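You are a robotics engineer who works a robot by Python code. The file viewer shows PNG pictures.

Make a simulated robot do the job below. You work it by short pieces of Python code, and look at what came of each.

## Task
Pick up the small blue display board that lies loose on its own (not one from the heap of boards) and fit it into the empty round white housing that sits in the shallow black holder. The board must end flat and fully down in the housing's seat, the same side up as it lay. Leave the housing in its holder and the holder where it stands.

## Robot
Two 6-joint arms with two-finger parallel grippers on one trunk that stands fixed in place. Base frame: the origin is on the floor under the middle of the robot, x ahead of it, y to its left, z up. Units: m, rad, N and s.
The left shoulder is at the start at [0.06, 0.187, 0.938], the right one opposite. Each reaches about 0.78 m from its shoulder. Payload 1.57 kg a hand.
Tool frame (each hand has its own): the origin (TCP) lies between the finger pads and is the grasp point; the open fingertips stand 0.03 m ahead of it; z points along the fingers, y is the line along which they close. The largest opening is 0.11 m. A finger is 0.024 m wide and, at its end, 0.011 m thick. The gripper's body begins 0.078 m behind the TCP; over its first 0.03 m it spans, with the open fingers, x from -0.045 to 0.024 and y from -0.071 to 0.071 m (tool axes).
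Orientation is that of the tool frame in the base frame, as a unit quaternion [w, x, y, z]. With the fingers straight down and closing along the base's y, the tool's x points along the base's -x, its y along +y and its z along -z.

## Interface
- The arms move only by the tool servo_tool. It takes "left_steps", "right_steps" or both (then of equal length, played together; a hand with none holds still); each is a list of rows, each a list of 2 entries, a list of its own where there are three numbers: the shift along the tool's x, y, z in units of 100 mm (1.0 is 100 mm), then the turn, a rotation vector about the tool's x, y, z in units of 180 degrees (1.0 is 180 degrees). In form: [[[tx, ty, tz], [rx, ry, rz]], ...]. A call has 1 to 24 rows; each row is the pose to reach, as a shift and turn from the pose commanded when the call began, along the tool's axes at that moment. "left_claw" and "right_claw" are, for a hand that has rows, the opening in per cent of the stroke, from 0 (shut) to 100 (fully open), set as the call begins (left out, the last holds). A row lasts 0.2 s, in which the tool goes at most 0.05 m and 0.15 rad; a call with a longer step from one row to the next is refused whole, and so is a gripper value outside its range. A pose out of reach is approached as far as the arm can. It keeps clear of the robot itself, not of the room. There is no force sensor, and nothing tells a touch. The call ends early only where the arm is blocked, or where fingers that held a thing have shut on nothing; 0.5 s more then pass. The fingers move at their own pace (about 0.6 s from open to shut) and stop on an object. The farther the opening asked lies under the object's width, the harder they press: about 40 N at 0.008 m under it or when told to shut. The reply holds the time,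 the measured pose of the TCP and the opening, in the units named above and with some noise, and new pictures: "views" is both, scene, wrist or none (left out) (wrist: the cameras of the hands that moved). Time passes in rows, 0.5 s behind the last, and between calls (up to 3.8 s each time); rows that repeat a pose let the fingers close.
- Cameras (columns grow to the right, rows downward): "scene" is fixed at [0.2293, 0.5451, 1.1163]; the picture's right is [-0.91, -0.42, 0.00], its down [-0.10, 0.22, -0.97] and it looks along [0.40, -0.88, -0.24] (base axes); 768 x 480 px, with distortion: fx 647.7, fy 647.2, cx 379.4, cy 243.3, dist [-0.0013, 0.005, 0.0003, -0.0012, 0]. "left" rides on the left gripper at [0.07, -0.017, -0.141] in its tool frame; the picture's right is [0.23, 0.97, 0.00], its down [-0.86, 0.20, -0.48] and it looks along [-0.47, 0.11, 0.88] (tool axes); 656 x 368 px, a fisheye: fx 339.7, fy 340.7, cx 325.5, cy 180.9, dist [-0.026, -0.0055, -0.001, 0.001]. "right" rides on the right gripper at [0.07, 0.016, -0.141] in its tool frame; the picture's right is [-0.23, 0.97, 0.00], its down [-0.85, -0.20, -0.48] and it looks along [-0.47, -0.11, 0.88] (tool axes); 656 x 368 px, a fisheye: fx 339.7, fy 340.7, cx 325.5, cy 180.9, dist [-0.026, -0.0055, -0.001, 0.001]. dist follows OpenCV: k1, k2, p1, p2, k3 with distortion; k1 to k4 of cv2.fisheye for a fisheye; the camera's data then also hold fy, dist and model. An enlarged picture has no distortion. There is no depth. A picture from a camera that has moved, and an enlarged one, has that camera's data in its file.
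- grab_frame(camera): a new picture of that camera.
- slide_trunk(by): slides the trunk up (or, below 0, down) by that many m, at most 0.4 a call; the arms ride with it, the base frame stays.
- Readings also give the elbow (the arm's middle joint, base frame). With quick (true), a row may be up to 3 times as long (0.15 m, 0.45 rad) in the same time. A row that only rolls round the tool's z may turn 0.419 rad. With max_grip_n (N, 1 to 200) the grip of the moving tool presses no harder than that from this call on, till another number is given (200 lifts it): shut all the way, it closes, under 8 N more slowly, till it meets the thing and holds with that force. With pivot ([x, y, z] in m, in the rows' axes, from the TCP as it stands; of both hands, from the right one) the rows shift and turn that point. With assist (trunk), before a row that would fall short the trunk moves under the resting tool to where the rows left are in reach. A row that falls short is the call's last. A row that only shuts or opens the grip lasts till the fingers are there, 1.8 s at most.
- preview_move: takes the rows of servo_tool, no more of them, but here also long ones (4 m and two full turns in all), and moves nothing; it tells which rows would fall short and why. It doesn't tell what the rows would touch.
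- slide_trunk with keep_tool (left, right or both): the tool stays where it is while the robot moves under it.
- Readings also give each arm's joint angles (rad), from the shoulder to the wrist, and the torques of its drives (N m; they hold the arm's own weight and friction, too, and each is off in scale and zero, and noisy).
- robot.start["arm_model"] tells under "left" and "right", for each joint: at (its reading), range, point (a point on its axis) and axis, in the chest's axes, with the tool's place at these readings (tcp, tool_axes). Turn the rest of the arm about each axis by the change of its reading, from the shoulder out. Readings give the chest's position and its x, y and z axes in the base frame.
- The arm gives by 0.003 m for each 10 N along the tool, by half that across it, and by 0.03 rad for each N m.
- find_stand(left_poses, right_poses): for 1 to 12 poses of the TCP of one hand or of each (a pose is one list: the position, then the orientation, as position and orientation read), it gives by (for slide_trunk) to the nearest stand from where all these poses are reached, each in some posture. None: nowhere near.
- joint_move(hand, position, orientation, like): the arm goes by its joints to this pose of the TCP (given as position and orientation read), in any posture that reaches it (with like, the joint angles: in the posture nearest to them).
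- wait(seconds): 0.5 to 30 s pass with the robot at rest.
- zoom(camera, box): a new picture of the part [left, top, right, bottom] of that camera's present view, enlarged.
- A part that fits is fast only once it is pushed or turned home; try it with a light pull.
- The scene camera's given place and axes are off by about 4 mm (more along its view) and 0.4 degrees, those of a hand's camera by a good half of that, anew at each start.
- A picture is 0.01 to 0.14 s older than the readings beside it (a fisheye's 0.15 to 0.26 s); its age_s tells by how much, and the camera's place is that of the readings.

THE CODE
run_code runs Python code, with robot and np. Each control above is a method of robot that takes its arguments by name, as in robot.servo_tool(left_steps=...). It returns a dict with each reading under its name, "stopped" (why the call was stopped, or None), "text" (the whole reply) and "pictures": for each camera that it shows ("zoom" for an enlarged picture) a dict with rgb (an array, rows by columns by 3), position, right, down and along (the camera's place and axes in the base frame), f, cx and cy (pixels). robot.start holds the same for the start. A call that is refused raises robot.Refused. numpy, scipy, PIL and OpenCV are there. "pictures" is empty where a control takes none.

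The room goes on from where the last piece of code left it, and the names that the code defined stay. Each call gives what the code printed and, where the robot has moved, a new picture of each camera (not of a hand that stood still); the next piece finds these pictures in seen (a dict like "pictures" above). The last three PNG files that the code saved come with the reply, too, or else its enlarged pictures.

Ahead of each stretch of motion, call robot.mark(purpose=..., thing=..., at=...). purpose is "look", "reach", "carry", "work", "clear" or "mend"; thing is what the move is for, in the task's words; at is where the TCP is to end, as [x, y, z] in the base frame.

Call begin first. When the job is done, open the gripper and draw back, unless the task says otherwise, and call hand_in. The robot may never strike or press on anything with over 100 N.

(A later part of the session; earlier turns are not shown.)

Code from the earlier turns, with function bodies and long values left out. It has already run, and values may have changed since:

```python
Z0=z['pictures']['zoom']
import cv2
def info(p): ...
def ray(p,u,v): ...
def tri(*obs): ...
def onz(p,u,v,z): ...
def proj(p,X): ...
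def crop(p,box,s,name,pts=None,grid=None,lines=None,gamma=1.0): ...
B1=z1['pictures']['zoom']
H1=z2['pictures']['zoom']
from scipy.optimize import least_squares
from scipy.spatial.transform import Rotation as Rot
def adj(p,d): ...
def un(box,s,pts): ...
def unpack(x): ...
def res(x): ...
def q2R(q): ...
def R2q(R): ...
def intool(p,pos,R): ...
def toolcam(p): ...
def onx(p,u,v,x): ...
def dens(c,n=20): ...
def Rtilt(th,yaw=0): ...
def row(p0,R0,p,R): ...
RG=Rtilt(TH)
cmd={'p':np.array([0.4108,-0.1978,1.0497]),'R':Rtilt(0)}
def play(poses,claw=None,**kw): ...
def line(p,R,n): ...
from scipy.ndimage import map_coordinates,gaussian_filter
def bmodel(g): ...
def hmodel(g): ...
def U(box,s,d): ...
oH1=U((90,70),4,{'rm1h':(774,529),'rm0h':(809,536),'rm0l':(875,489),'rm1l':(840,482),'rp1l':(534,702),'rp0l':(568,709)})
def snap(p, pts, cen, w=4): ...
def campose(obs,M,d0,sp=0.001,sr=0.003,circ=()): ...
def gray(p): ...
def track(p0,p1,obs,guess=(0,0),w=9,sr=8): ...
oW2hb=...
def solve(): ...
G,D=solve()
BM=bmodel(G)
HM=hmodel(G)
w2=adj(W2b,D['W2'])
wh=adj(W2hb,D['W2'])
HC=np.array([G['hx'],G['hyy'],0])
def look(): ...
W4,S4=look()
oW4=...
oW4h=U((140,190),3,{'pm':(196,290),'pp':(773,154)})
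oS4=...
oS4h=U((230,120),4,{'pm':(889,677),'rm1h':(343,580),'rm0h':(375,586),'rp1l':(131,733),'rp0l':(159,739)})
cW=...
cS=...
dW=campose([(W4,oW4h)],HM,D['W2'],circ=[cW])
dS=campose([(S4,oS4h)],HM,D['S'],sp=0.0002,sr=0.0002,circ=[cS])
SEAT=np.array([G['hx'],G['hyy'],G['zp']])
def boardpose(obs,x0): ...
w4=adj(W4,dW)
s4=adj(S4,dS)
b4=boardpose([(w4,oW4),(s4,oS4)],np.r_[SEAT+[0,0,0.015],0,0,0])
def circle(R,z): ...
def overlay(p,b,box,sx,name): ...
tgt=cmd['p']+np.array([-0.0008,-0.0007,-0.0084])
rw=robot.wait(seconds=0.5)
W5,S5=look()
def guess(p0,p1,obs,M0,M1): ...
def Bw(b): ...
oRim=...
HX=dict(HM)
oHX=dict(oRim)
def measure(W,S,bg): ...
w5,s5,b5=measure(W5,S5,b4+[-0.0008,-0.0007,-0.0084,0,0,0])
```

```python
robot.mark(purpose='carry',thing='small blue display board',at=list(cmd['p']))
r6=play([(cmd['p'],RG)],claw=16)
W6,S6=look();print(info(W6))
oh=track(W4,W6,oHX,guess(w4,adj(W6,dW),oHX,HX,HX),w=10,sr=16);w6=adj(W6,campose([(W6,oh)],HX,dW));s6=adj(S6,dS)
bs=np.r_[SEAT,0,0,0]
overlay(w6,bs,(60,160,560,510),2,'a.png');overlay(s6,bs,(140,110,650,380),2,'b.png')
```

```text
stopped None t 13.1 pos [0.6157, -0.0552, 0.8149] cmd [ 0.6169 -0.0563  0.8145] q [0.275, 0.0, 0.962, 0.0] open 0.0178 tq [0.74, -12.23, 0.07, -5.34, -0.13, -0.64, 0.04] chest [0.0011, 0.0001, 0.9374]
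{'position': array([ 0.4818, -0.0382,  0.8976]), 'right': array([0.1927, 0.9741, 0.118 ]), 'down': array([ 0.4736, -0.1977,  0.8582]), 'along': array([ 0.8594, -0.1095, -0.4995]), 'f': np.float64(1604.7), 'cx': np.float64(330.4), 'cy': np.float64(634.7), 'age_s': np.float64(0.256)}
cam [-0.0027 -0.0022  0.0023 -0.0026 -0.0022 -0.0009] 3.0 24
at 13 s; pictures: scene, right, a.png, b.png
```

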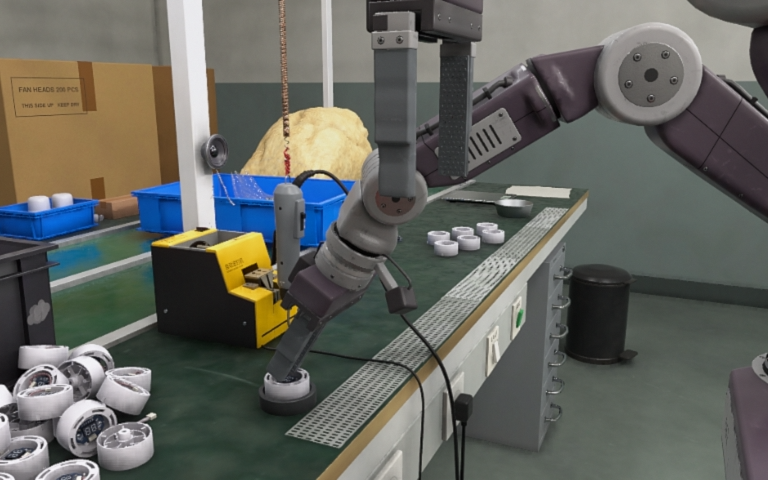

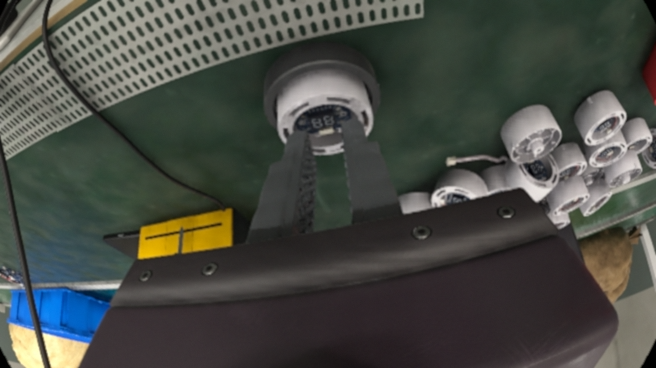

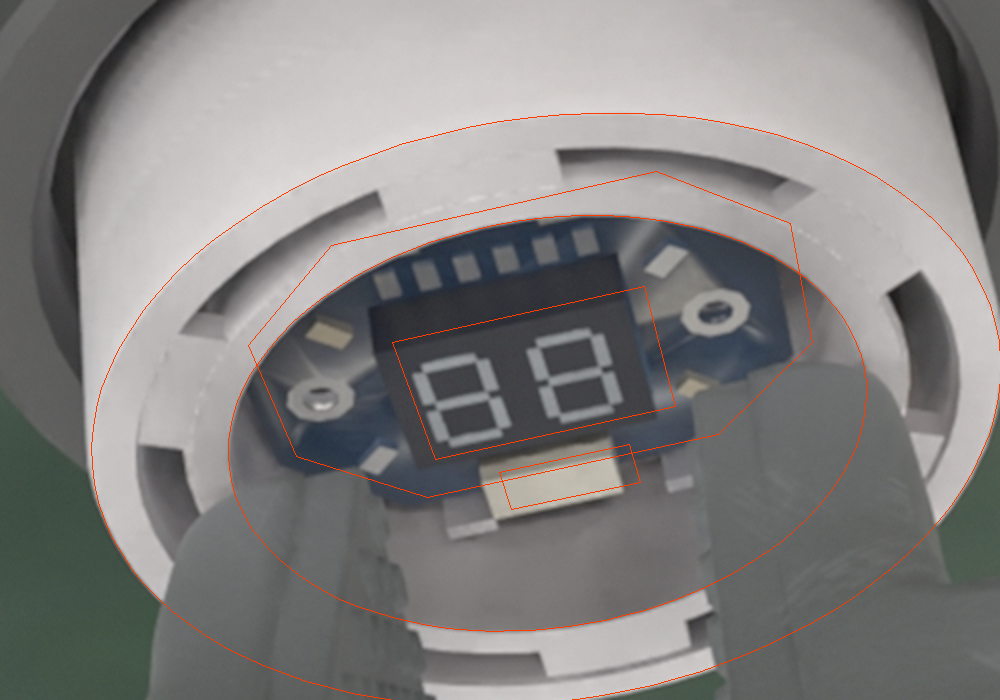

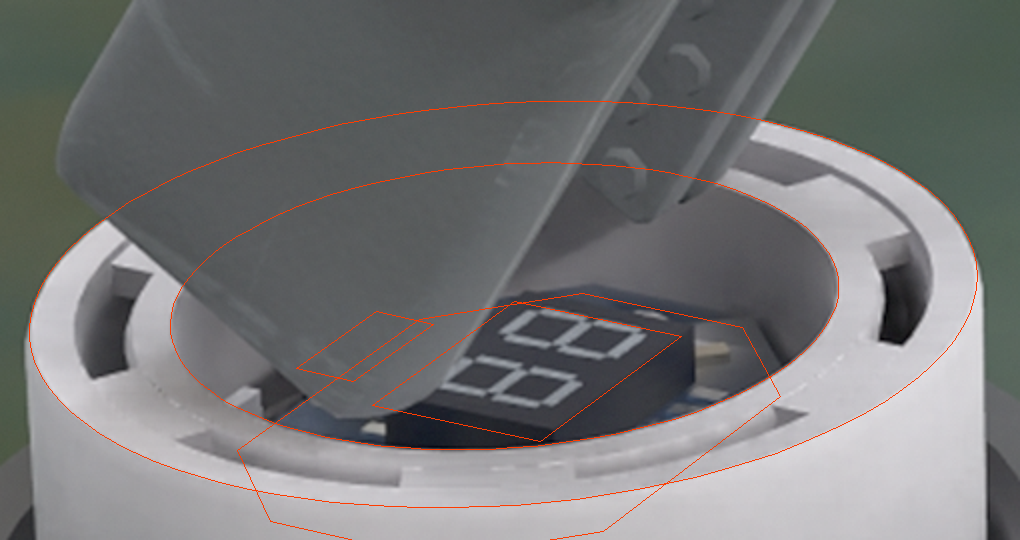

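```python
crop(W6,(170,255,480,440),3,'a.png',grid=20,gamma=0.5)
crop(S6,(290,240,550,345),4,'b.png',grid=20,gamma=0.5)
```

```text
at 13 s; pictures: a.png, b.png
```

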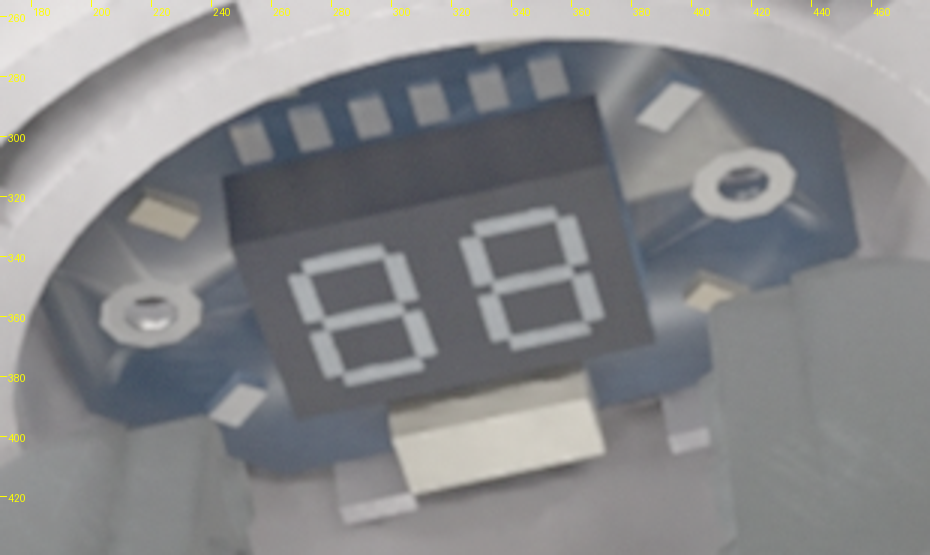

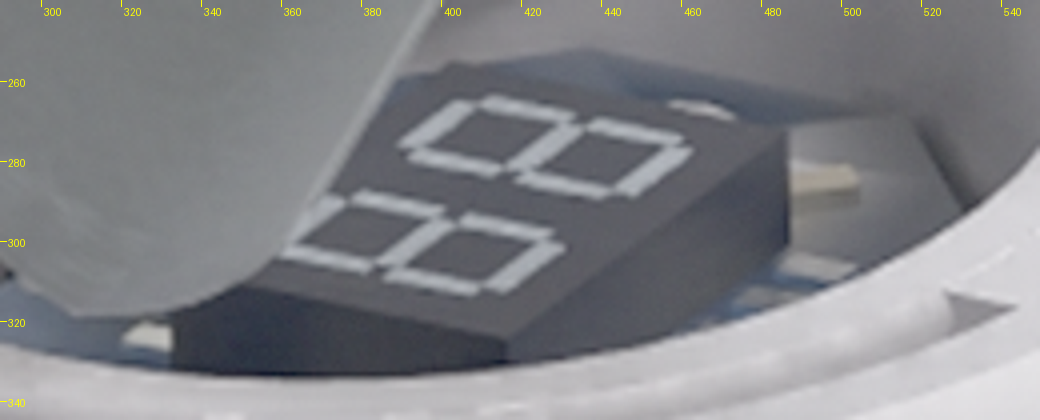

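```python
oW6=U((170,255),3,{'D--b':(221,177),'D-+b':(594,94),'D--t':(232,246),'D-+t':(608,164),'D++t':(655,340),'D+-t':(298,419),'C--t':(392,439),'C-+t':(588,396),'C++t':(606,452),'C+-t':(413,495),'H-':(151,314),'H+':(743,184),'S++t':(860,246),'S+-t':(89,409)})
oS6=U((290,240),4,{'D-+t':(506,341),'D--t':(788,128),'D--b':(791,243),'D+-t':(455,62),'S+-t':(590,48),'S--t':(912,114)})
b6=boardpose([(w6,oW6),(s6,oS6)],bs)
c,e=tri((w6,*un((170,255),3,[(212,417)])[0]),(s6,*un((140,110),2,[(641,223)])[0]));c2=onz(w6,*un((170,255),3,[(710,302)])[0],c[2]);print((c-SEAT)*1000,(c2-SEAT)*1000,e)
for uv in [(62,985),(150,1012),(400,985),(480,955)]: print(np.linalg.norm((onz(wh,*un((120,0),3,[uv])[0],G['zp']-0.0026)-HC)[:2]))
```

```text
board rel seat mm [-0.0485 -1.1306  0.4243] rot deg [0.7683 0.1716 0.0895] cost 41.1 40
[ -2.1772 -10.7238   9.2441] [-2.5138  8.7566  9.2441] [np.float64(0.01), np.float64(0.01)]
0.018400120550172972
0.018058804719024688
0.017927866874661753
0.018093816124526166
at 13 s; pictures: none, as the robot has not moved
```

```python
P0=cmd['p'].copy()
offs=[(0.0008,0.0001,0.0002),(0.0016,0.0002,0.0002),(0.0019,0.0003,-0.0012),(0.0019,0.0003,-0.0032),(0.0019,0.0003,-0.0049),(0.0019,0.0003,-0.0061),(0.0019,0.0003,-0.0067),(0.0019,0.0003,-0.0068)]
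robot.mark(purpose='work',thing='small blue display board',at=list(P0+offs[-1]))
r7=play([(P0+o,RG) for o in offs],claw=4)
W7,S7=look();print(info(W7))
oh=track(W4,W7,oHX,guess(w4,adj(W7,dW),oHX,HX,HX),w=10,sr=16);w7=adj(W7,campose([(W7,oh)],HX,dW));s7=adj(S7,dS)
overlay(w7,b6,(60,160,560,510),2,'a.png');overlay(s7,b6,(140,110,650,380),2,'b.png')
```

```text
stopped None t 15.5 pos [0.6171, -0.0547, 0.8102] cmd [ 0.6188 -0.056   0.8077] q [0.279, 0.001, 0.96, 0.001] open 0.0043 tq [-0.55, -7.78, -0.05, -2.09, 0.18, 0.18, 0.15] chest [-0.0005, -0.0003, 0.9376]
{'position': array([ 0.4824, -0.0398,  0.8919]), 'right': array([0.1917, 0.9736, 0.1242]), 'down': array([ 0.4655, -0.2016,  0.8618]), 'along': array([ 0.864 , -0.1074, -0.4918]), 'f': np.float64(1604.7), 'cx': np.float64(330.4), 'cy': np.float64(634.7), 'age_s': np.float64(0.245)}
cam [-0.0017 -0.0007  0.0031 -0.0005  0.0006  0.0002] 3.9 24
at 16 s; pictures: scene, right, a.png, b.png
```

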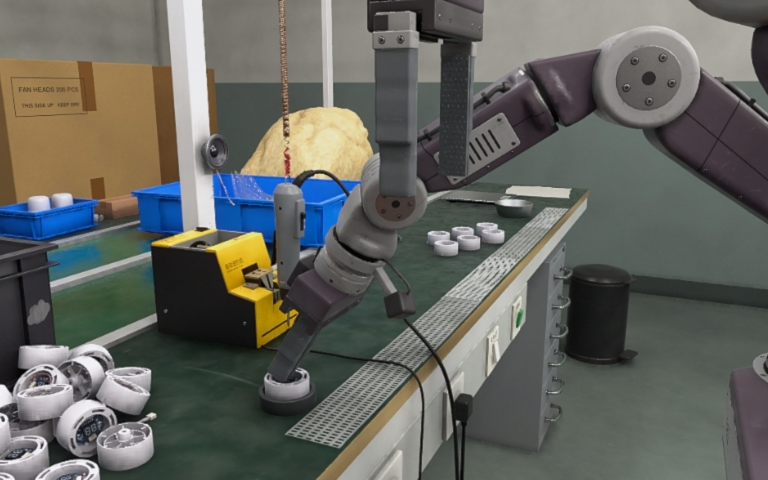

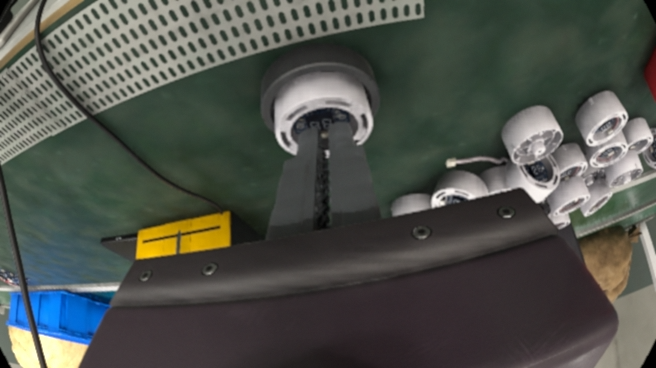

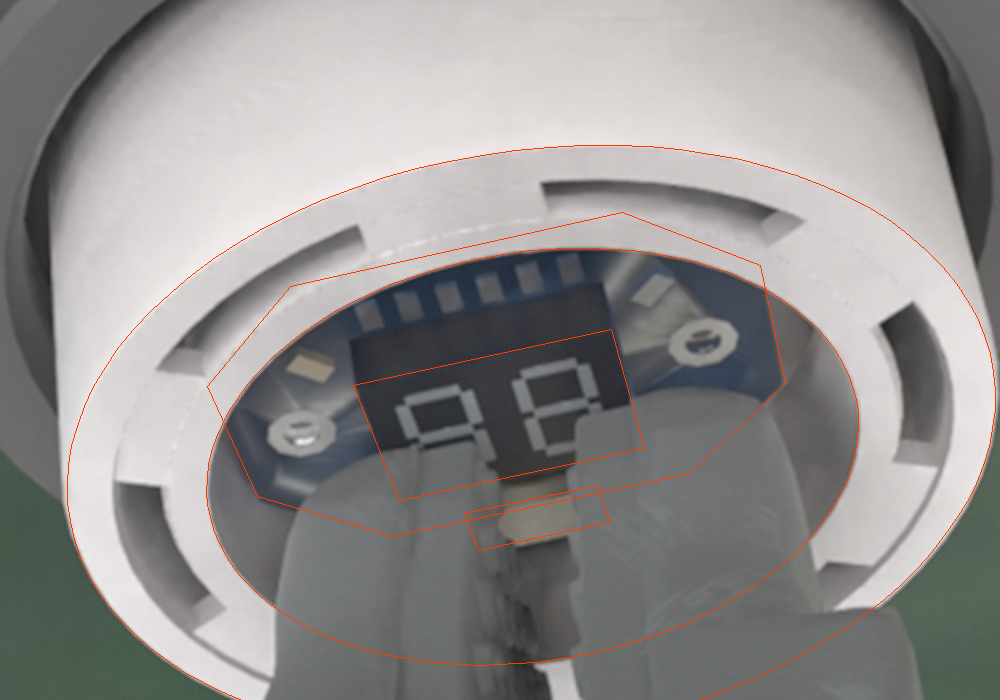

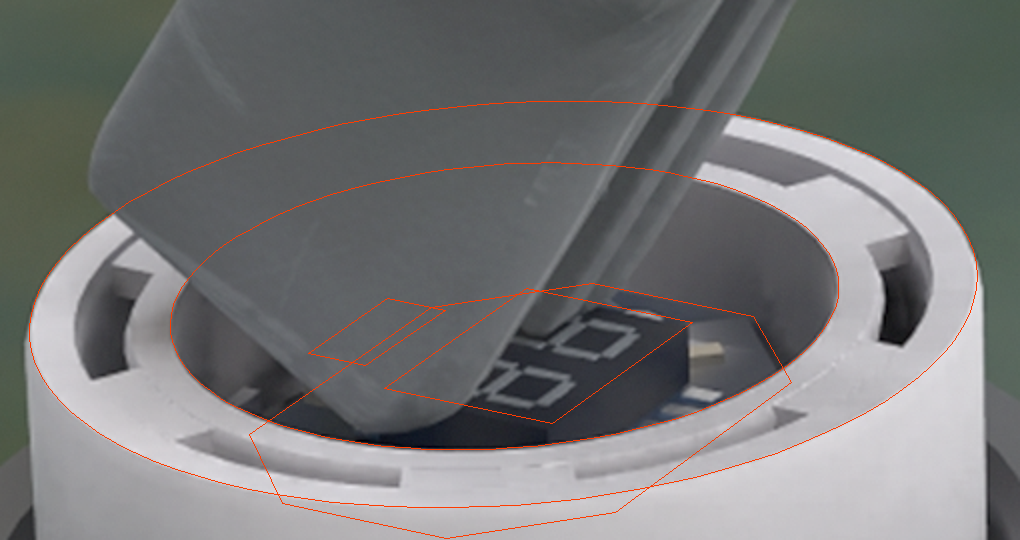

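```python
b0=np.r_[G['bx'],G['by'],G['zt'],0,0,G['byaw']]
def ortho(p,b,z,cx,cy,hw,res=0.00005):
    n=int(hw/res);xs=np.arange(-n,n+1)*res;X,Y=np.meshgrid(xs+cx,xs+cy,indexing='ij')
    P=np.c_[X.ravel(),Y.ravel(),np.full(X.size,z)]@Rot.from_rotvec(b[3:]).as_matrix().T+b[:3];uv=proj(p,P)
    g=p['rgb'].astype(np.float32).mean(2)
    return map_coordinates(g,[uv[:,1],uv[:,0]],order=1).reshape(X.shape).astype(np.float32)
ZT=G['t']+G['hd']
FE={}
for i,(x,y) in enumerate([(x,y) for x in(-0.0048,-0.0013,0.0022) for y in(-0.0053,-0.0015,0.0015,0.0053)]): FE['g%d'%i]=(x,y,ZT,0.0014)
FE['ring-']=(0,-G['hy'],G['t'],0.0023);FE['ring+']=(0,G['hy'],G['t'],0.0023)
for i,y in enumerate((-0.0048,0,0.0048)): FE['pad%d'%i]=(-0.0086,y,G['t'],0.0016)
for k,v in FE.items(): BM[k]=np.array(v[:3])
def match(pref,p,b,thr=0.9):
    out={};res=0.00005;sr=14
    for k,(x,y,z,hw) in FE.items():
        T=ortho(pref,b0,z,x,y,hw+1e-9);I=ortho(p,b,z,x,y,hw+sr*res+1e-9)
        C=cv2.matchTemplate(I,T,cv2.TM_CCOEFF_NORMED);j,i=np.unravel_index(C.argmax(),C.shape)
        if C.max()<thr or min(i,j)==0 or max(i,j)>=2*sr: continue
        dy=0.5*(C[j,i-1]-C[j,i+1])/(C[j,i-1]-2*C[j,i]+C[j,i+1]);dx=0.5*(C[j-1,i]-C[j+1,i])/(C[j-1,i]-2*C[j,i]+C[j+1,i])
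        out[k]=proj(p,Rot.from_rotvec(b[3:]).apply([x+(j-sr+dx)*res,y+(i-sr+dy)*res,z])+b[:3])[0]
    return out
sref=adj(B1,D['S'])
def fine(ww,ss,b):
    for it in range(2):
        ow=match(w2,ww,b);os_=match(sref,ss,b);os_.pop('ring-',None);b=boardpose([(p,o) for p,o in((ww,ow),(ss,os_)) if o],b)
    print(list(ow),list(os_));return b
print('after release');b6f=fine(w6,s6,b6)
print('pressed');b7=fine(w7,s7,b6f)
for p,o in((w4,oW4h),(s4,oS4h),(wh,oW2hb),(adj(H1,D['S']),oH1)): print({k:np.round(proj(p,HM[k])[0]-o[k],1).tolist() for k in o})
Zs=adj(Z0,D['S']);hp=snap(Zs,[(340,455),(230,440),(450,431),(290,453),(400,448),(490,407)],None,3)
for zt in (0.7485,0.749,0.7495,0.75):
    print(zt,[np.round(np.linalg.norm(onz(Zs,u,v,zt)[:2]-HC[:2])*1000,2) for u,v in hp])
for uv in snap(Zs,[(516,345),(174,375)],None,3):
    o,d=ray(Zs,*uv);n=np.array([-d[1],d[0]])/np.linalg.norm(d[:2]);print('side R',(HC-o)[:2]@n)
crop(W7,(170,275,480,450),3,'a.png',grid=20,gamma=0.6,lines=[proj(w7,HM[k]+np.c_[r*np.cos(np.linspace(0,6.3,30)),r*np.sin(np.linspace(0,6.3,30)),np.zeros(30)]) for k in('pm','pp') for r in(0.0009,)])
crop(W7,(170,275,480,450),3,'b.png',grid=20,gamma=0.6)
```

```text
after release
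board rel seat mm [-0.1337 -1.0932  0.4772] rot deg [0.9732 0.8689 0.2114] cost 76.9 52
board rel seat mm [-0.1524 -1.0785  0.4822] rot deg [1.17   1.1741 0.2628] cost 59.8 48
['g0', 'g1', 'g2', 'g3', 'g4', 'g5', 'g6', 'g7', 'g8', 'g9', 'g10', 'g11', 'ring+', 'pad0', 'pad1', 'pad2'] ['g0', 'g1', 'g2', 'g4', 'g5', 'g6', 'g8', 'g9']
pressed
board rel seat mm [ 0.3026 -1.1674  0.2653] rot deg [ 0.214  -0.2156  0.1918] cost 4.2 20
board rel seat mm [ 0.3485 -1.1813  0.2273] rot deg [ 0.0877 -0.7273  0.1293] cost 14.3 30
['g0', 'g1', 'g2', 'g3', 'g5', 'g6', 'g7', 'g10', 'pad1'] ['g0', 'g1', 'g2', 'g3', 'g5', 'g6']
{'pm': [0.4, 0.0], 'pp': [-0.1, 0.3]}
{'pm': [0.1, 0.3], 'rm1h': [-0.1, 0.1], 'rm0h': [-0.1, 0.4], 'rp1l': [-0.5, 0.0], 'rp0l': [0.6, 0.3]}
{'pm': [-0.1, 0.1], 'pp': [0.0, -0.1], 'rm0l': [0.4, 0.3], 'rm0h': [0.5, -0.1], 'rm1h': [-0.7, -0.2], 'rm1l': [-0.2, 0.1], 'rp0l': [0.4, 0.2], 'rp0h': [0.3, -0.0], 'rp1h': [-0.4, -0.1], 'rp1l': [-0.1, -0.2]}
{'rm1h': [-0.4, 0.1], 'rm0h': [-0.0, 0.3], 'rm0l': [0.3, -0.0], 'rm1l': [0.0, -0.2], 'rp1l': [-0.4, -0.2], 'rp0l': [0.2, 0.0], 'pm': [0.1, 0.1]}
0.7485 [np.float64(33.23), np.float64(32.81), np.float64(31.93), np.float64(32.8), np.float64(31.37), np.float64(32.67)]
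0.749 [np.float64(34.16), np.float64(33.47), np.float64(32.67), np.float64(33.68), np.float64(32.26), np.float64(33.15)]
0.7495 [np.float64(35.09), np.float64(34.15), np.float64(33.42), np.float64(34.56), np.float64(33.15), np.float64(33.65)]
0.75 [np.float64(36.02), np.float64(34.84), np.float64(34.18), np.float64(35.44), np.float64(34.05), np.float64(34.17)]
side R 0.033969791775839774
side R -0.034201112803807734
at 16 s; pictures: a.png, b.png
```

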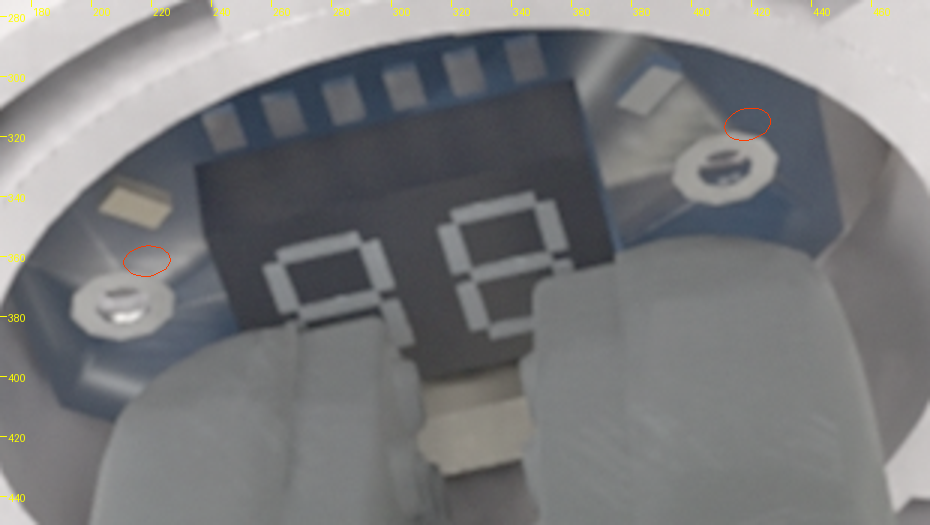

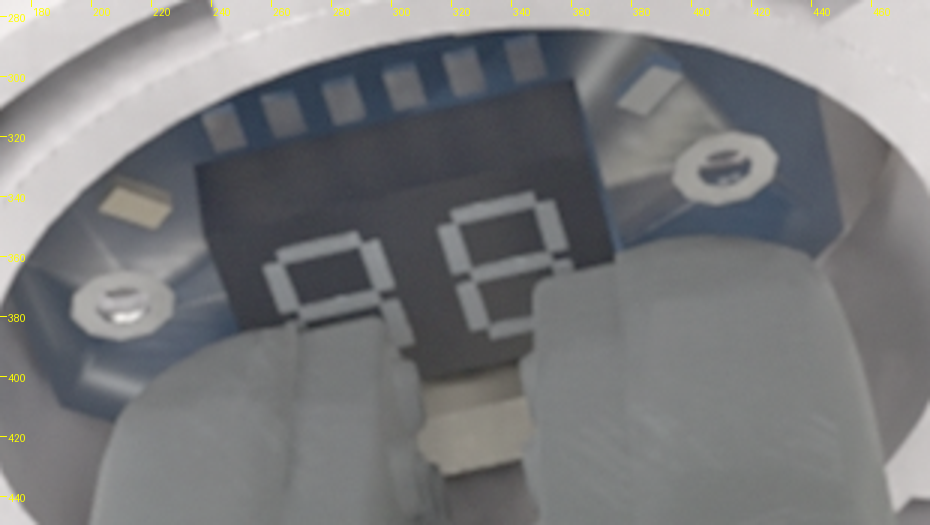

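```python
P0=cmd['p'].copy()
offs=[(-0.0002,0.0007,0.0005),(-0.0004,0.0014,0.0007),(-0.0005,0.0016,0.0003),(-0.0008,0.0016,-0.0009),(-0.001,0.0016,-0.0018)]
robot.mark(purpose='work',thing='small blue display board',at=list(P0+offs[-1]))
r8=play([(P0+o,RG) for o in offs])
W8,S8=look()
oh=track(W4,W8,oHX,guess(w4,adj(W8,dW),oHX,HX,HX),w=10,sr=20);w8=adj(W8,campose([(W8,oh)],HX,dW));s8=adj(S8,dS)
oSr={'a':(197,243),'b':(187,297),'c':(228,329),'d':(340,352),'e':(428,349),'f':(543,316),'g':(591,283),'h':(594,227)}
print({k:np.round(np.array(v)-oSr[k],2).tolist() for k,v in track(S4,S8,oSr,w=7).items()})
b8=fine(w8,s8,b7+[-0.0002,0.0006,0,0,0,0])
overlay(w8,bs,(60,160,560,510),2,'a.png');overlay(s8,bs,(140,110,650,380),2,'b.png')
```

```text
stopped None t 16.8 pos [0.6178, -0.0545, 0.8114] cmd [ 0.6178 -0.0544  0.8059] q [0.279, 0.0, 0.96, 0.0] open 0.0043 tq [-0.46, -5.66, 0.14, -0.95, 0.42, 0.15, 0.16] chest [-0.0007, -0.0004, 0.9376]
cam [-0.0019 -0.002   0.0029 -0.0001 -0.0003 -0.0011] 4.2 24
{'a': [-1.92, 4.96], 'b': [-1.82, 5.09], 'c': [-1.91, 5.11], 'd': [-1.87, 5.31], 'e': [-1.72, 5.43], 'f': [-1.48, 4.88], 'g': [-1.33, 4.86], 'h': [-1.23, 4.99]}
board rel seat mm [ 0.5196 -0.943  -0.0064] rot deg [ 0.0844 -0.7398  0.1387] cost 1.9 16
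board rel seat mm [ 0.5931 -0.9477 -0.0595] rot deg [ 0.1045 -0.8083  0.1649] cost 2.0 16
['g0', 'g1', 'g2', 'g3', 'g5', 'g6', 'g10', 'pad1'] []
at 17 s; pictures: scene, a.png, b.png
```

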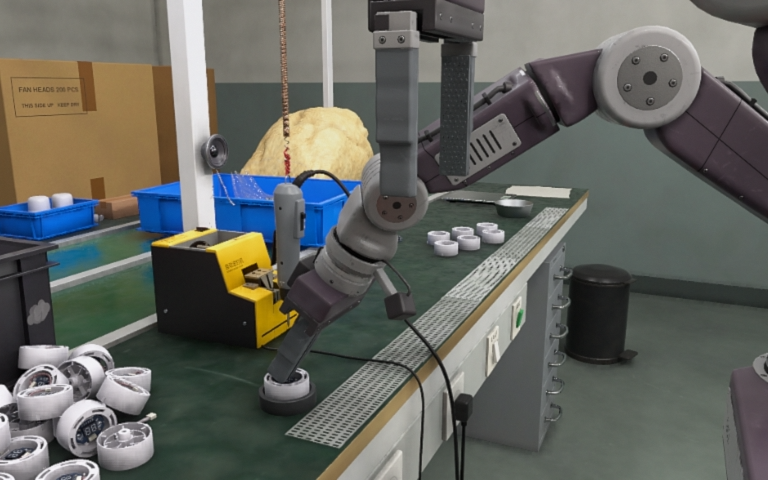

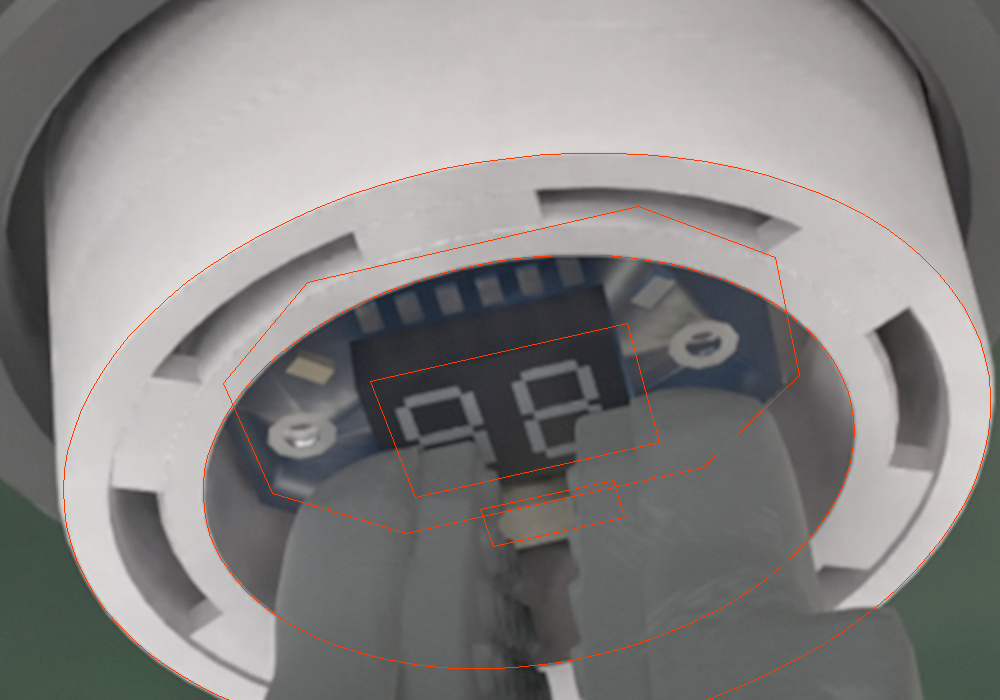

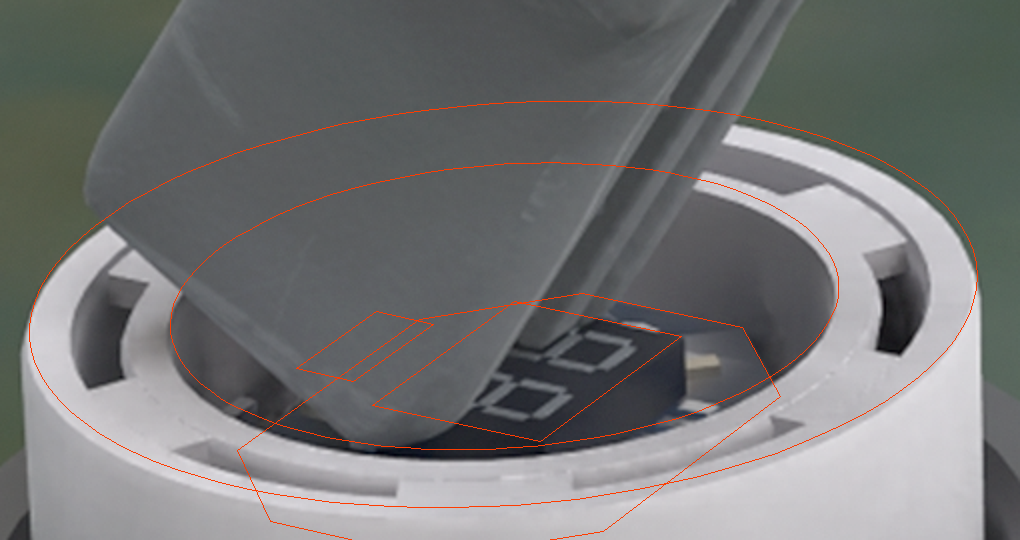

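```python
P0=cmd['p'].copy()
offs=[(0.0005,0,0.003),(0.0008,0,0.009),(0.0008,0,0.020),(0.0,0,0.032),(-0.001,0,0.038),(-0.0015,0,0.040)]
robot.mark(purpose='clear',thing='small blue display board',at=list(P0+offs[-1]))
r9=play([(P0+o,RG) for o in offs])
W9=robot.zoom(camera='right',box=[250,15,380,145])['pictures']['zoom']
S9=robot.zoom(camera='scene',box=[250,352,322,397])['pictures']['zoom']
Z9=robot.zoom(camera='scene',box=[230,340,358,420])['pictures']['zoom']
```

```text
stopped None t 18.3 pos [0.6138, -0.0537, 0.8455] cmd [ 0.6163 -0.0544  0.8459] q [0.276, 0.001, 0.961, 0.001] open 0.0043 tq [0.77, -11.83, -0.23, -5.09, -0.14, -0.64, 0.08] chest [0.0022, -0.0003, 0.9366]
at 18 s; pictures: scene, right, 071_zoom.png, 072_zoom.png, 073_zoom.png
```

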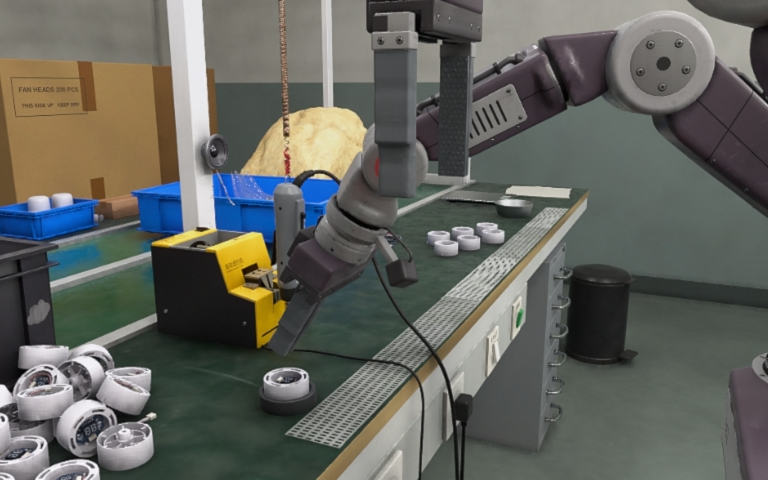

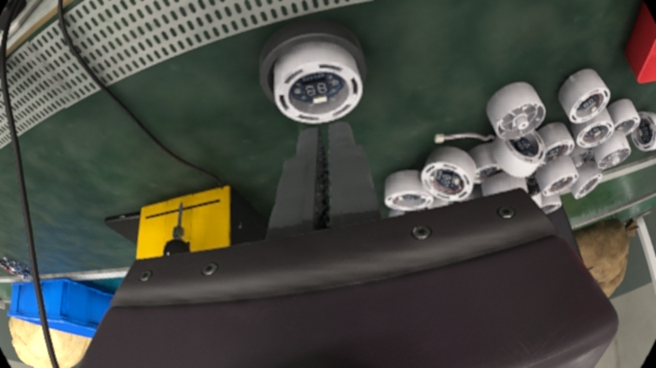

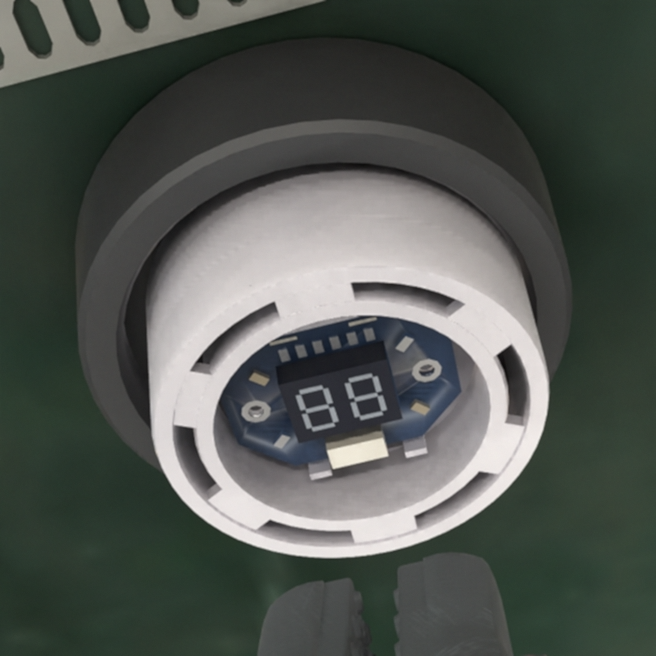

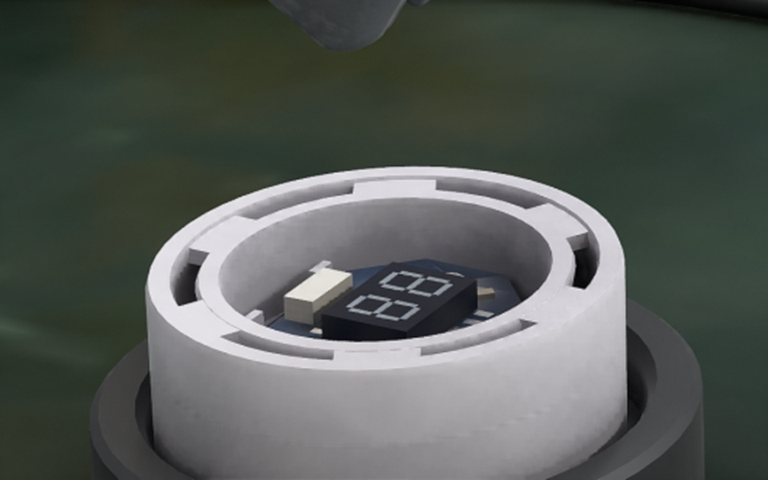

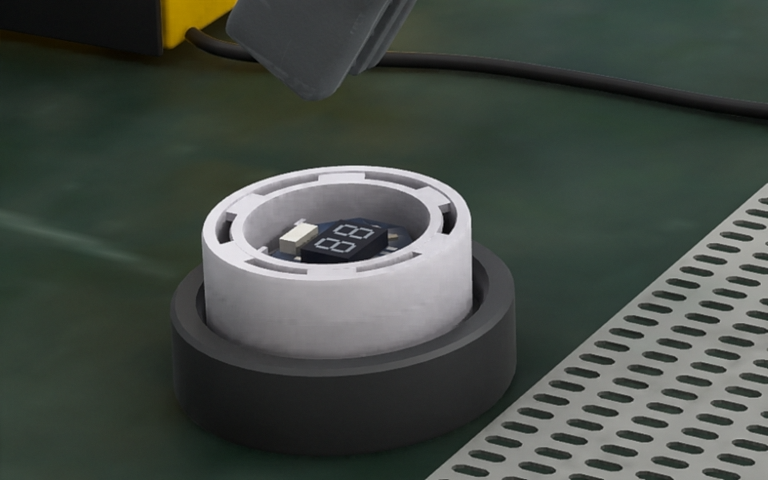

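```python
oh=track(W4,W9,oHX,guess(w4,adj(W9,dW),oHX,HX,HX),w=8,sr=24);oh.pop('pm',None);oh.pop('pp',None)
cW9=(W9,snap(W9,[(152,420),(180,492),(250,544),(330,558),(420,541),(500,490),(548,400)],None,4),snap(W9,[(214,432),(240,484),(330,520),(420,503),(475,455),(491,405),(350,316),(270,343)],None,4))
w9=adj(W9,campose([(W9,oh)],HX,dW,sp=0.003,circ=[cW9]))
sH=adj(H1,D['S']);HS={k:onz(s4,*uv,G['zi']) for k,uv in oSr.items()}
os9=track(S4,S9,oSr,(-6,5),w=7);print(len(oh),len(os9))
def f(x): return (proj(s4,np.array([HS[k]+[x[0],x[1],0] for k in os9]))-np.array(list(os9.values()))).ravel()
so=least_squares(f,[0,0],x_scale=1e-3);print('housing shift mm',so.x*1000,np.abs(so.fun).max())
s9=adj(S9,dS-np.r_[so.x,0,0,0,0])
b9=fine(w9,s9,b7+[0,0.0003,0,0,0,0])
overlay(w9,b9,(140,260,560,570),2,'a.png');overlay(s9,b9,(140,150,650,380),2,'b.png')
```

```text
cam [-0.0013 -0.003  -0.0014 -0.0015  0.0001  0.0014] 10.5 39
9 7
housing shift mm [-0.176   1.6738] 0.7465869641062
board rel seat mm [ 0.2059 -0.8432  0.2152] rot deg [ 0.0482 -0.0112  0.1692] cost 2.3 54
board rel seat mm [ 0.201  -0.8406  0.2147] rot deg [0.0631 0.0622 0.2076] cost 2.3 54
['g0', 'g1', 'g2', 'g3', 'g4', 'g5', 'g6', 'g7', 'g8', 'g9', 'g10', 'g11', 'pad0', 'pad1', 'pad2'] ['g0', 'g1', 'g2', 'g3', 'g4', 'g5', 'g6', 'g7', 'g8', 'g9', 'g10', 'g11']
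at 18 s; pictures: a.png, b.png
```

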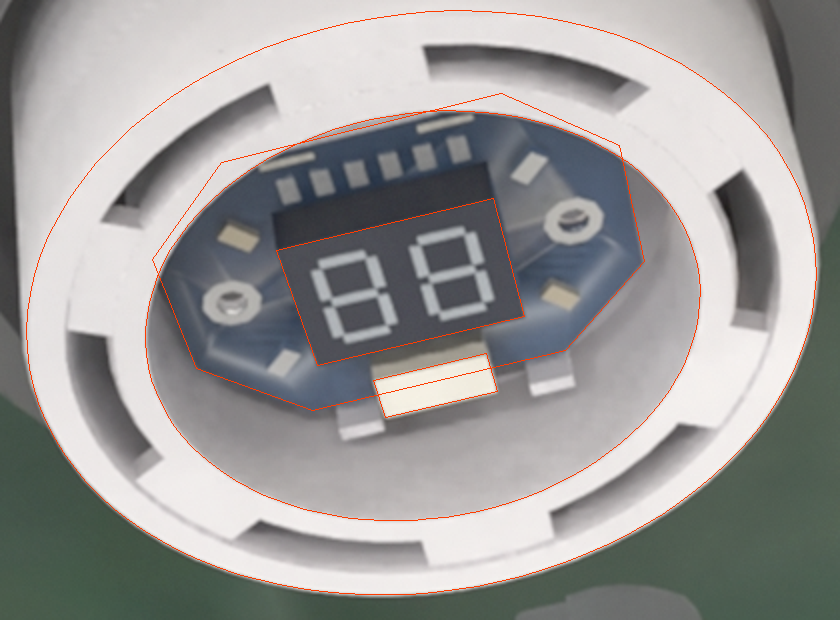

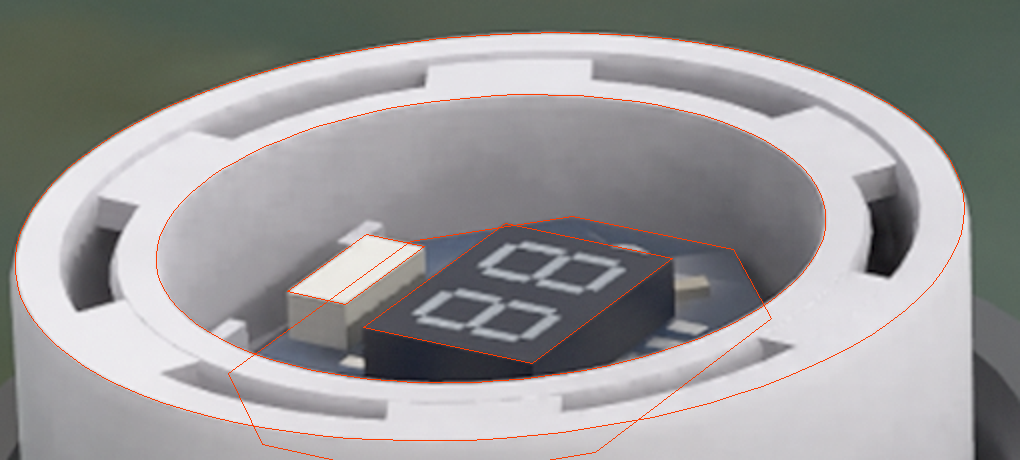

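```python
tgt=np.array([0.55,-0.125,0.95])
robot.mark(purpose='clear',thing='small blue display board',at=list(tgt))
r10=play(line(tgt,Rtilt(np.radians(24)),6),claw=100,max_grip_n=200)
S10=robot.zoom(camera='scene',box=[250,352,322,397])['pictures']['zoom']
L10=robot.zoom(camera='left',box=[185,165,237,217])['pictures']['zoom']
o={'a':(400,281),'b':(372,305),'c':(310,298),'d':(335,358)}
print({k:np.round(np.array(v)-o[k],2).tolist() for k,v in track(S9,S10,o).items()})
```

```text
stopped None t 20.0 pos [0.5497, -0.1228, 0.9502] cmd [ 0.55  -0.125  0.95 ] q [0.211, -0.002, 0.978, 0.0] open 0.1094 tq [0.59, -9.44, 0.31, -5.64, -0.18, -0.56, 0.0] chest [0.002, -0.0005, 0.9366]
{'a': [-0.02, -0.01], 'b': [-0.07, 0.01], 'c': [-0.09, 0.02], 'd': [-0.07, -0.1]}
at 20 s; pictures: scene, right, 076_zoom.png, 077_zoom.png
```

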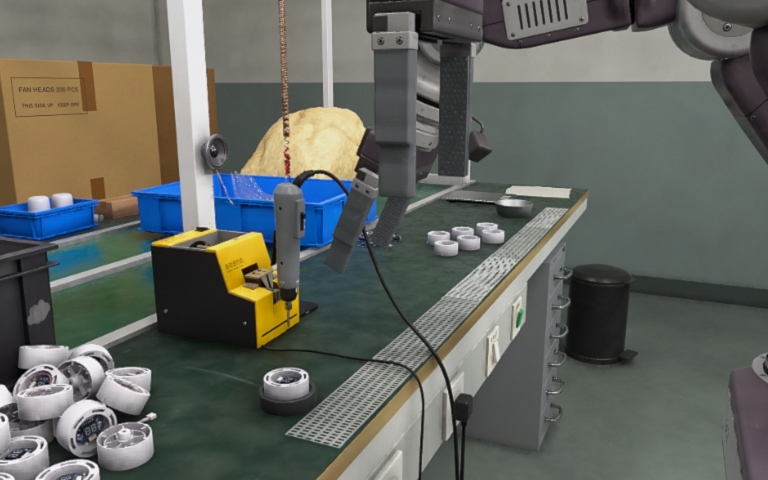

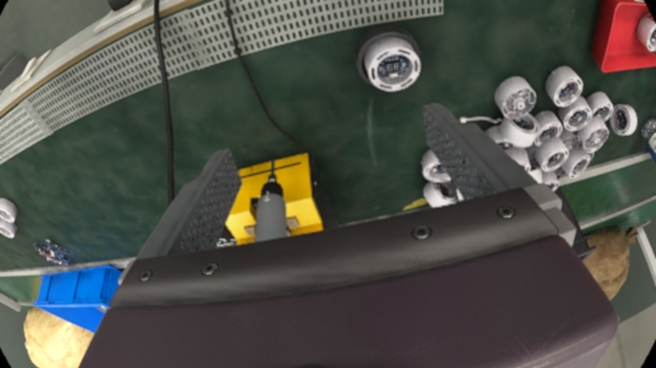

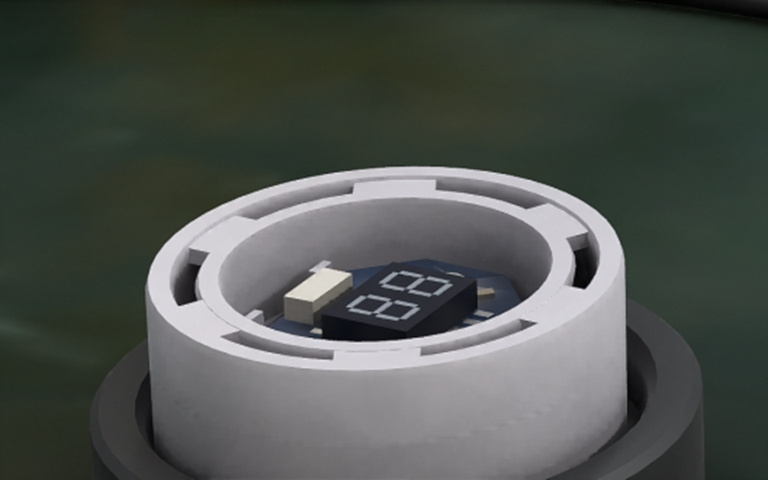

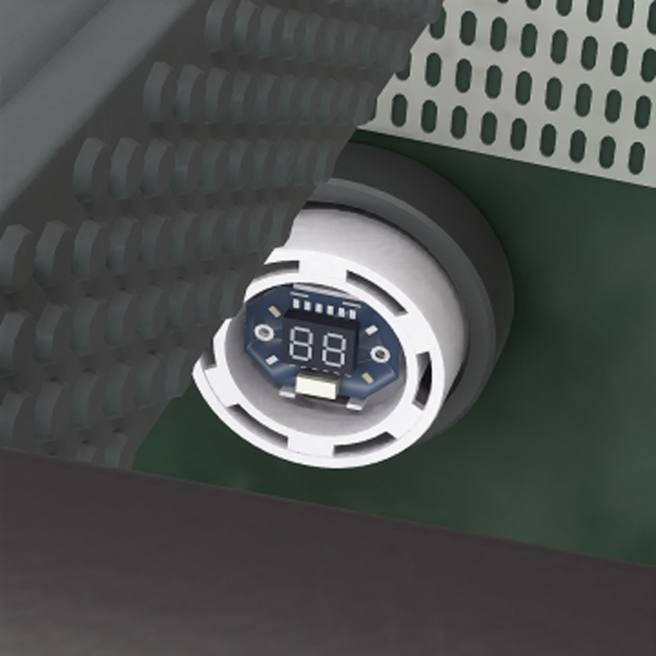

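Request:
hand_in()

```text
Handed in.
```

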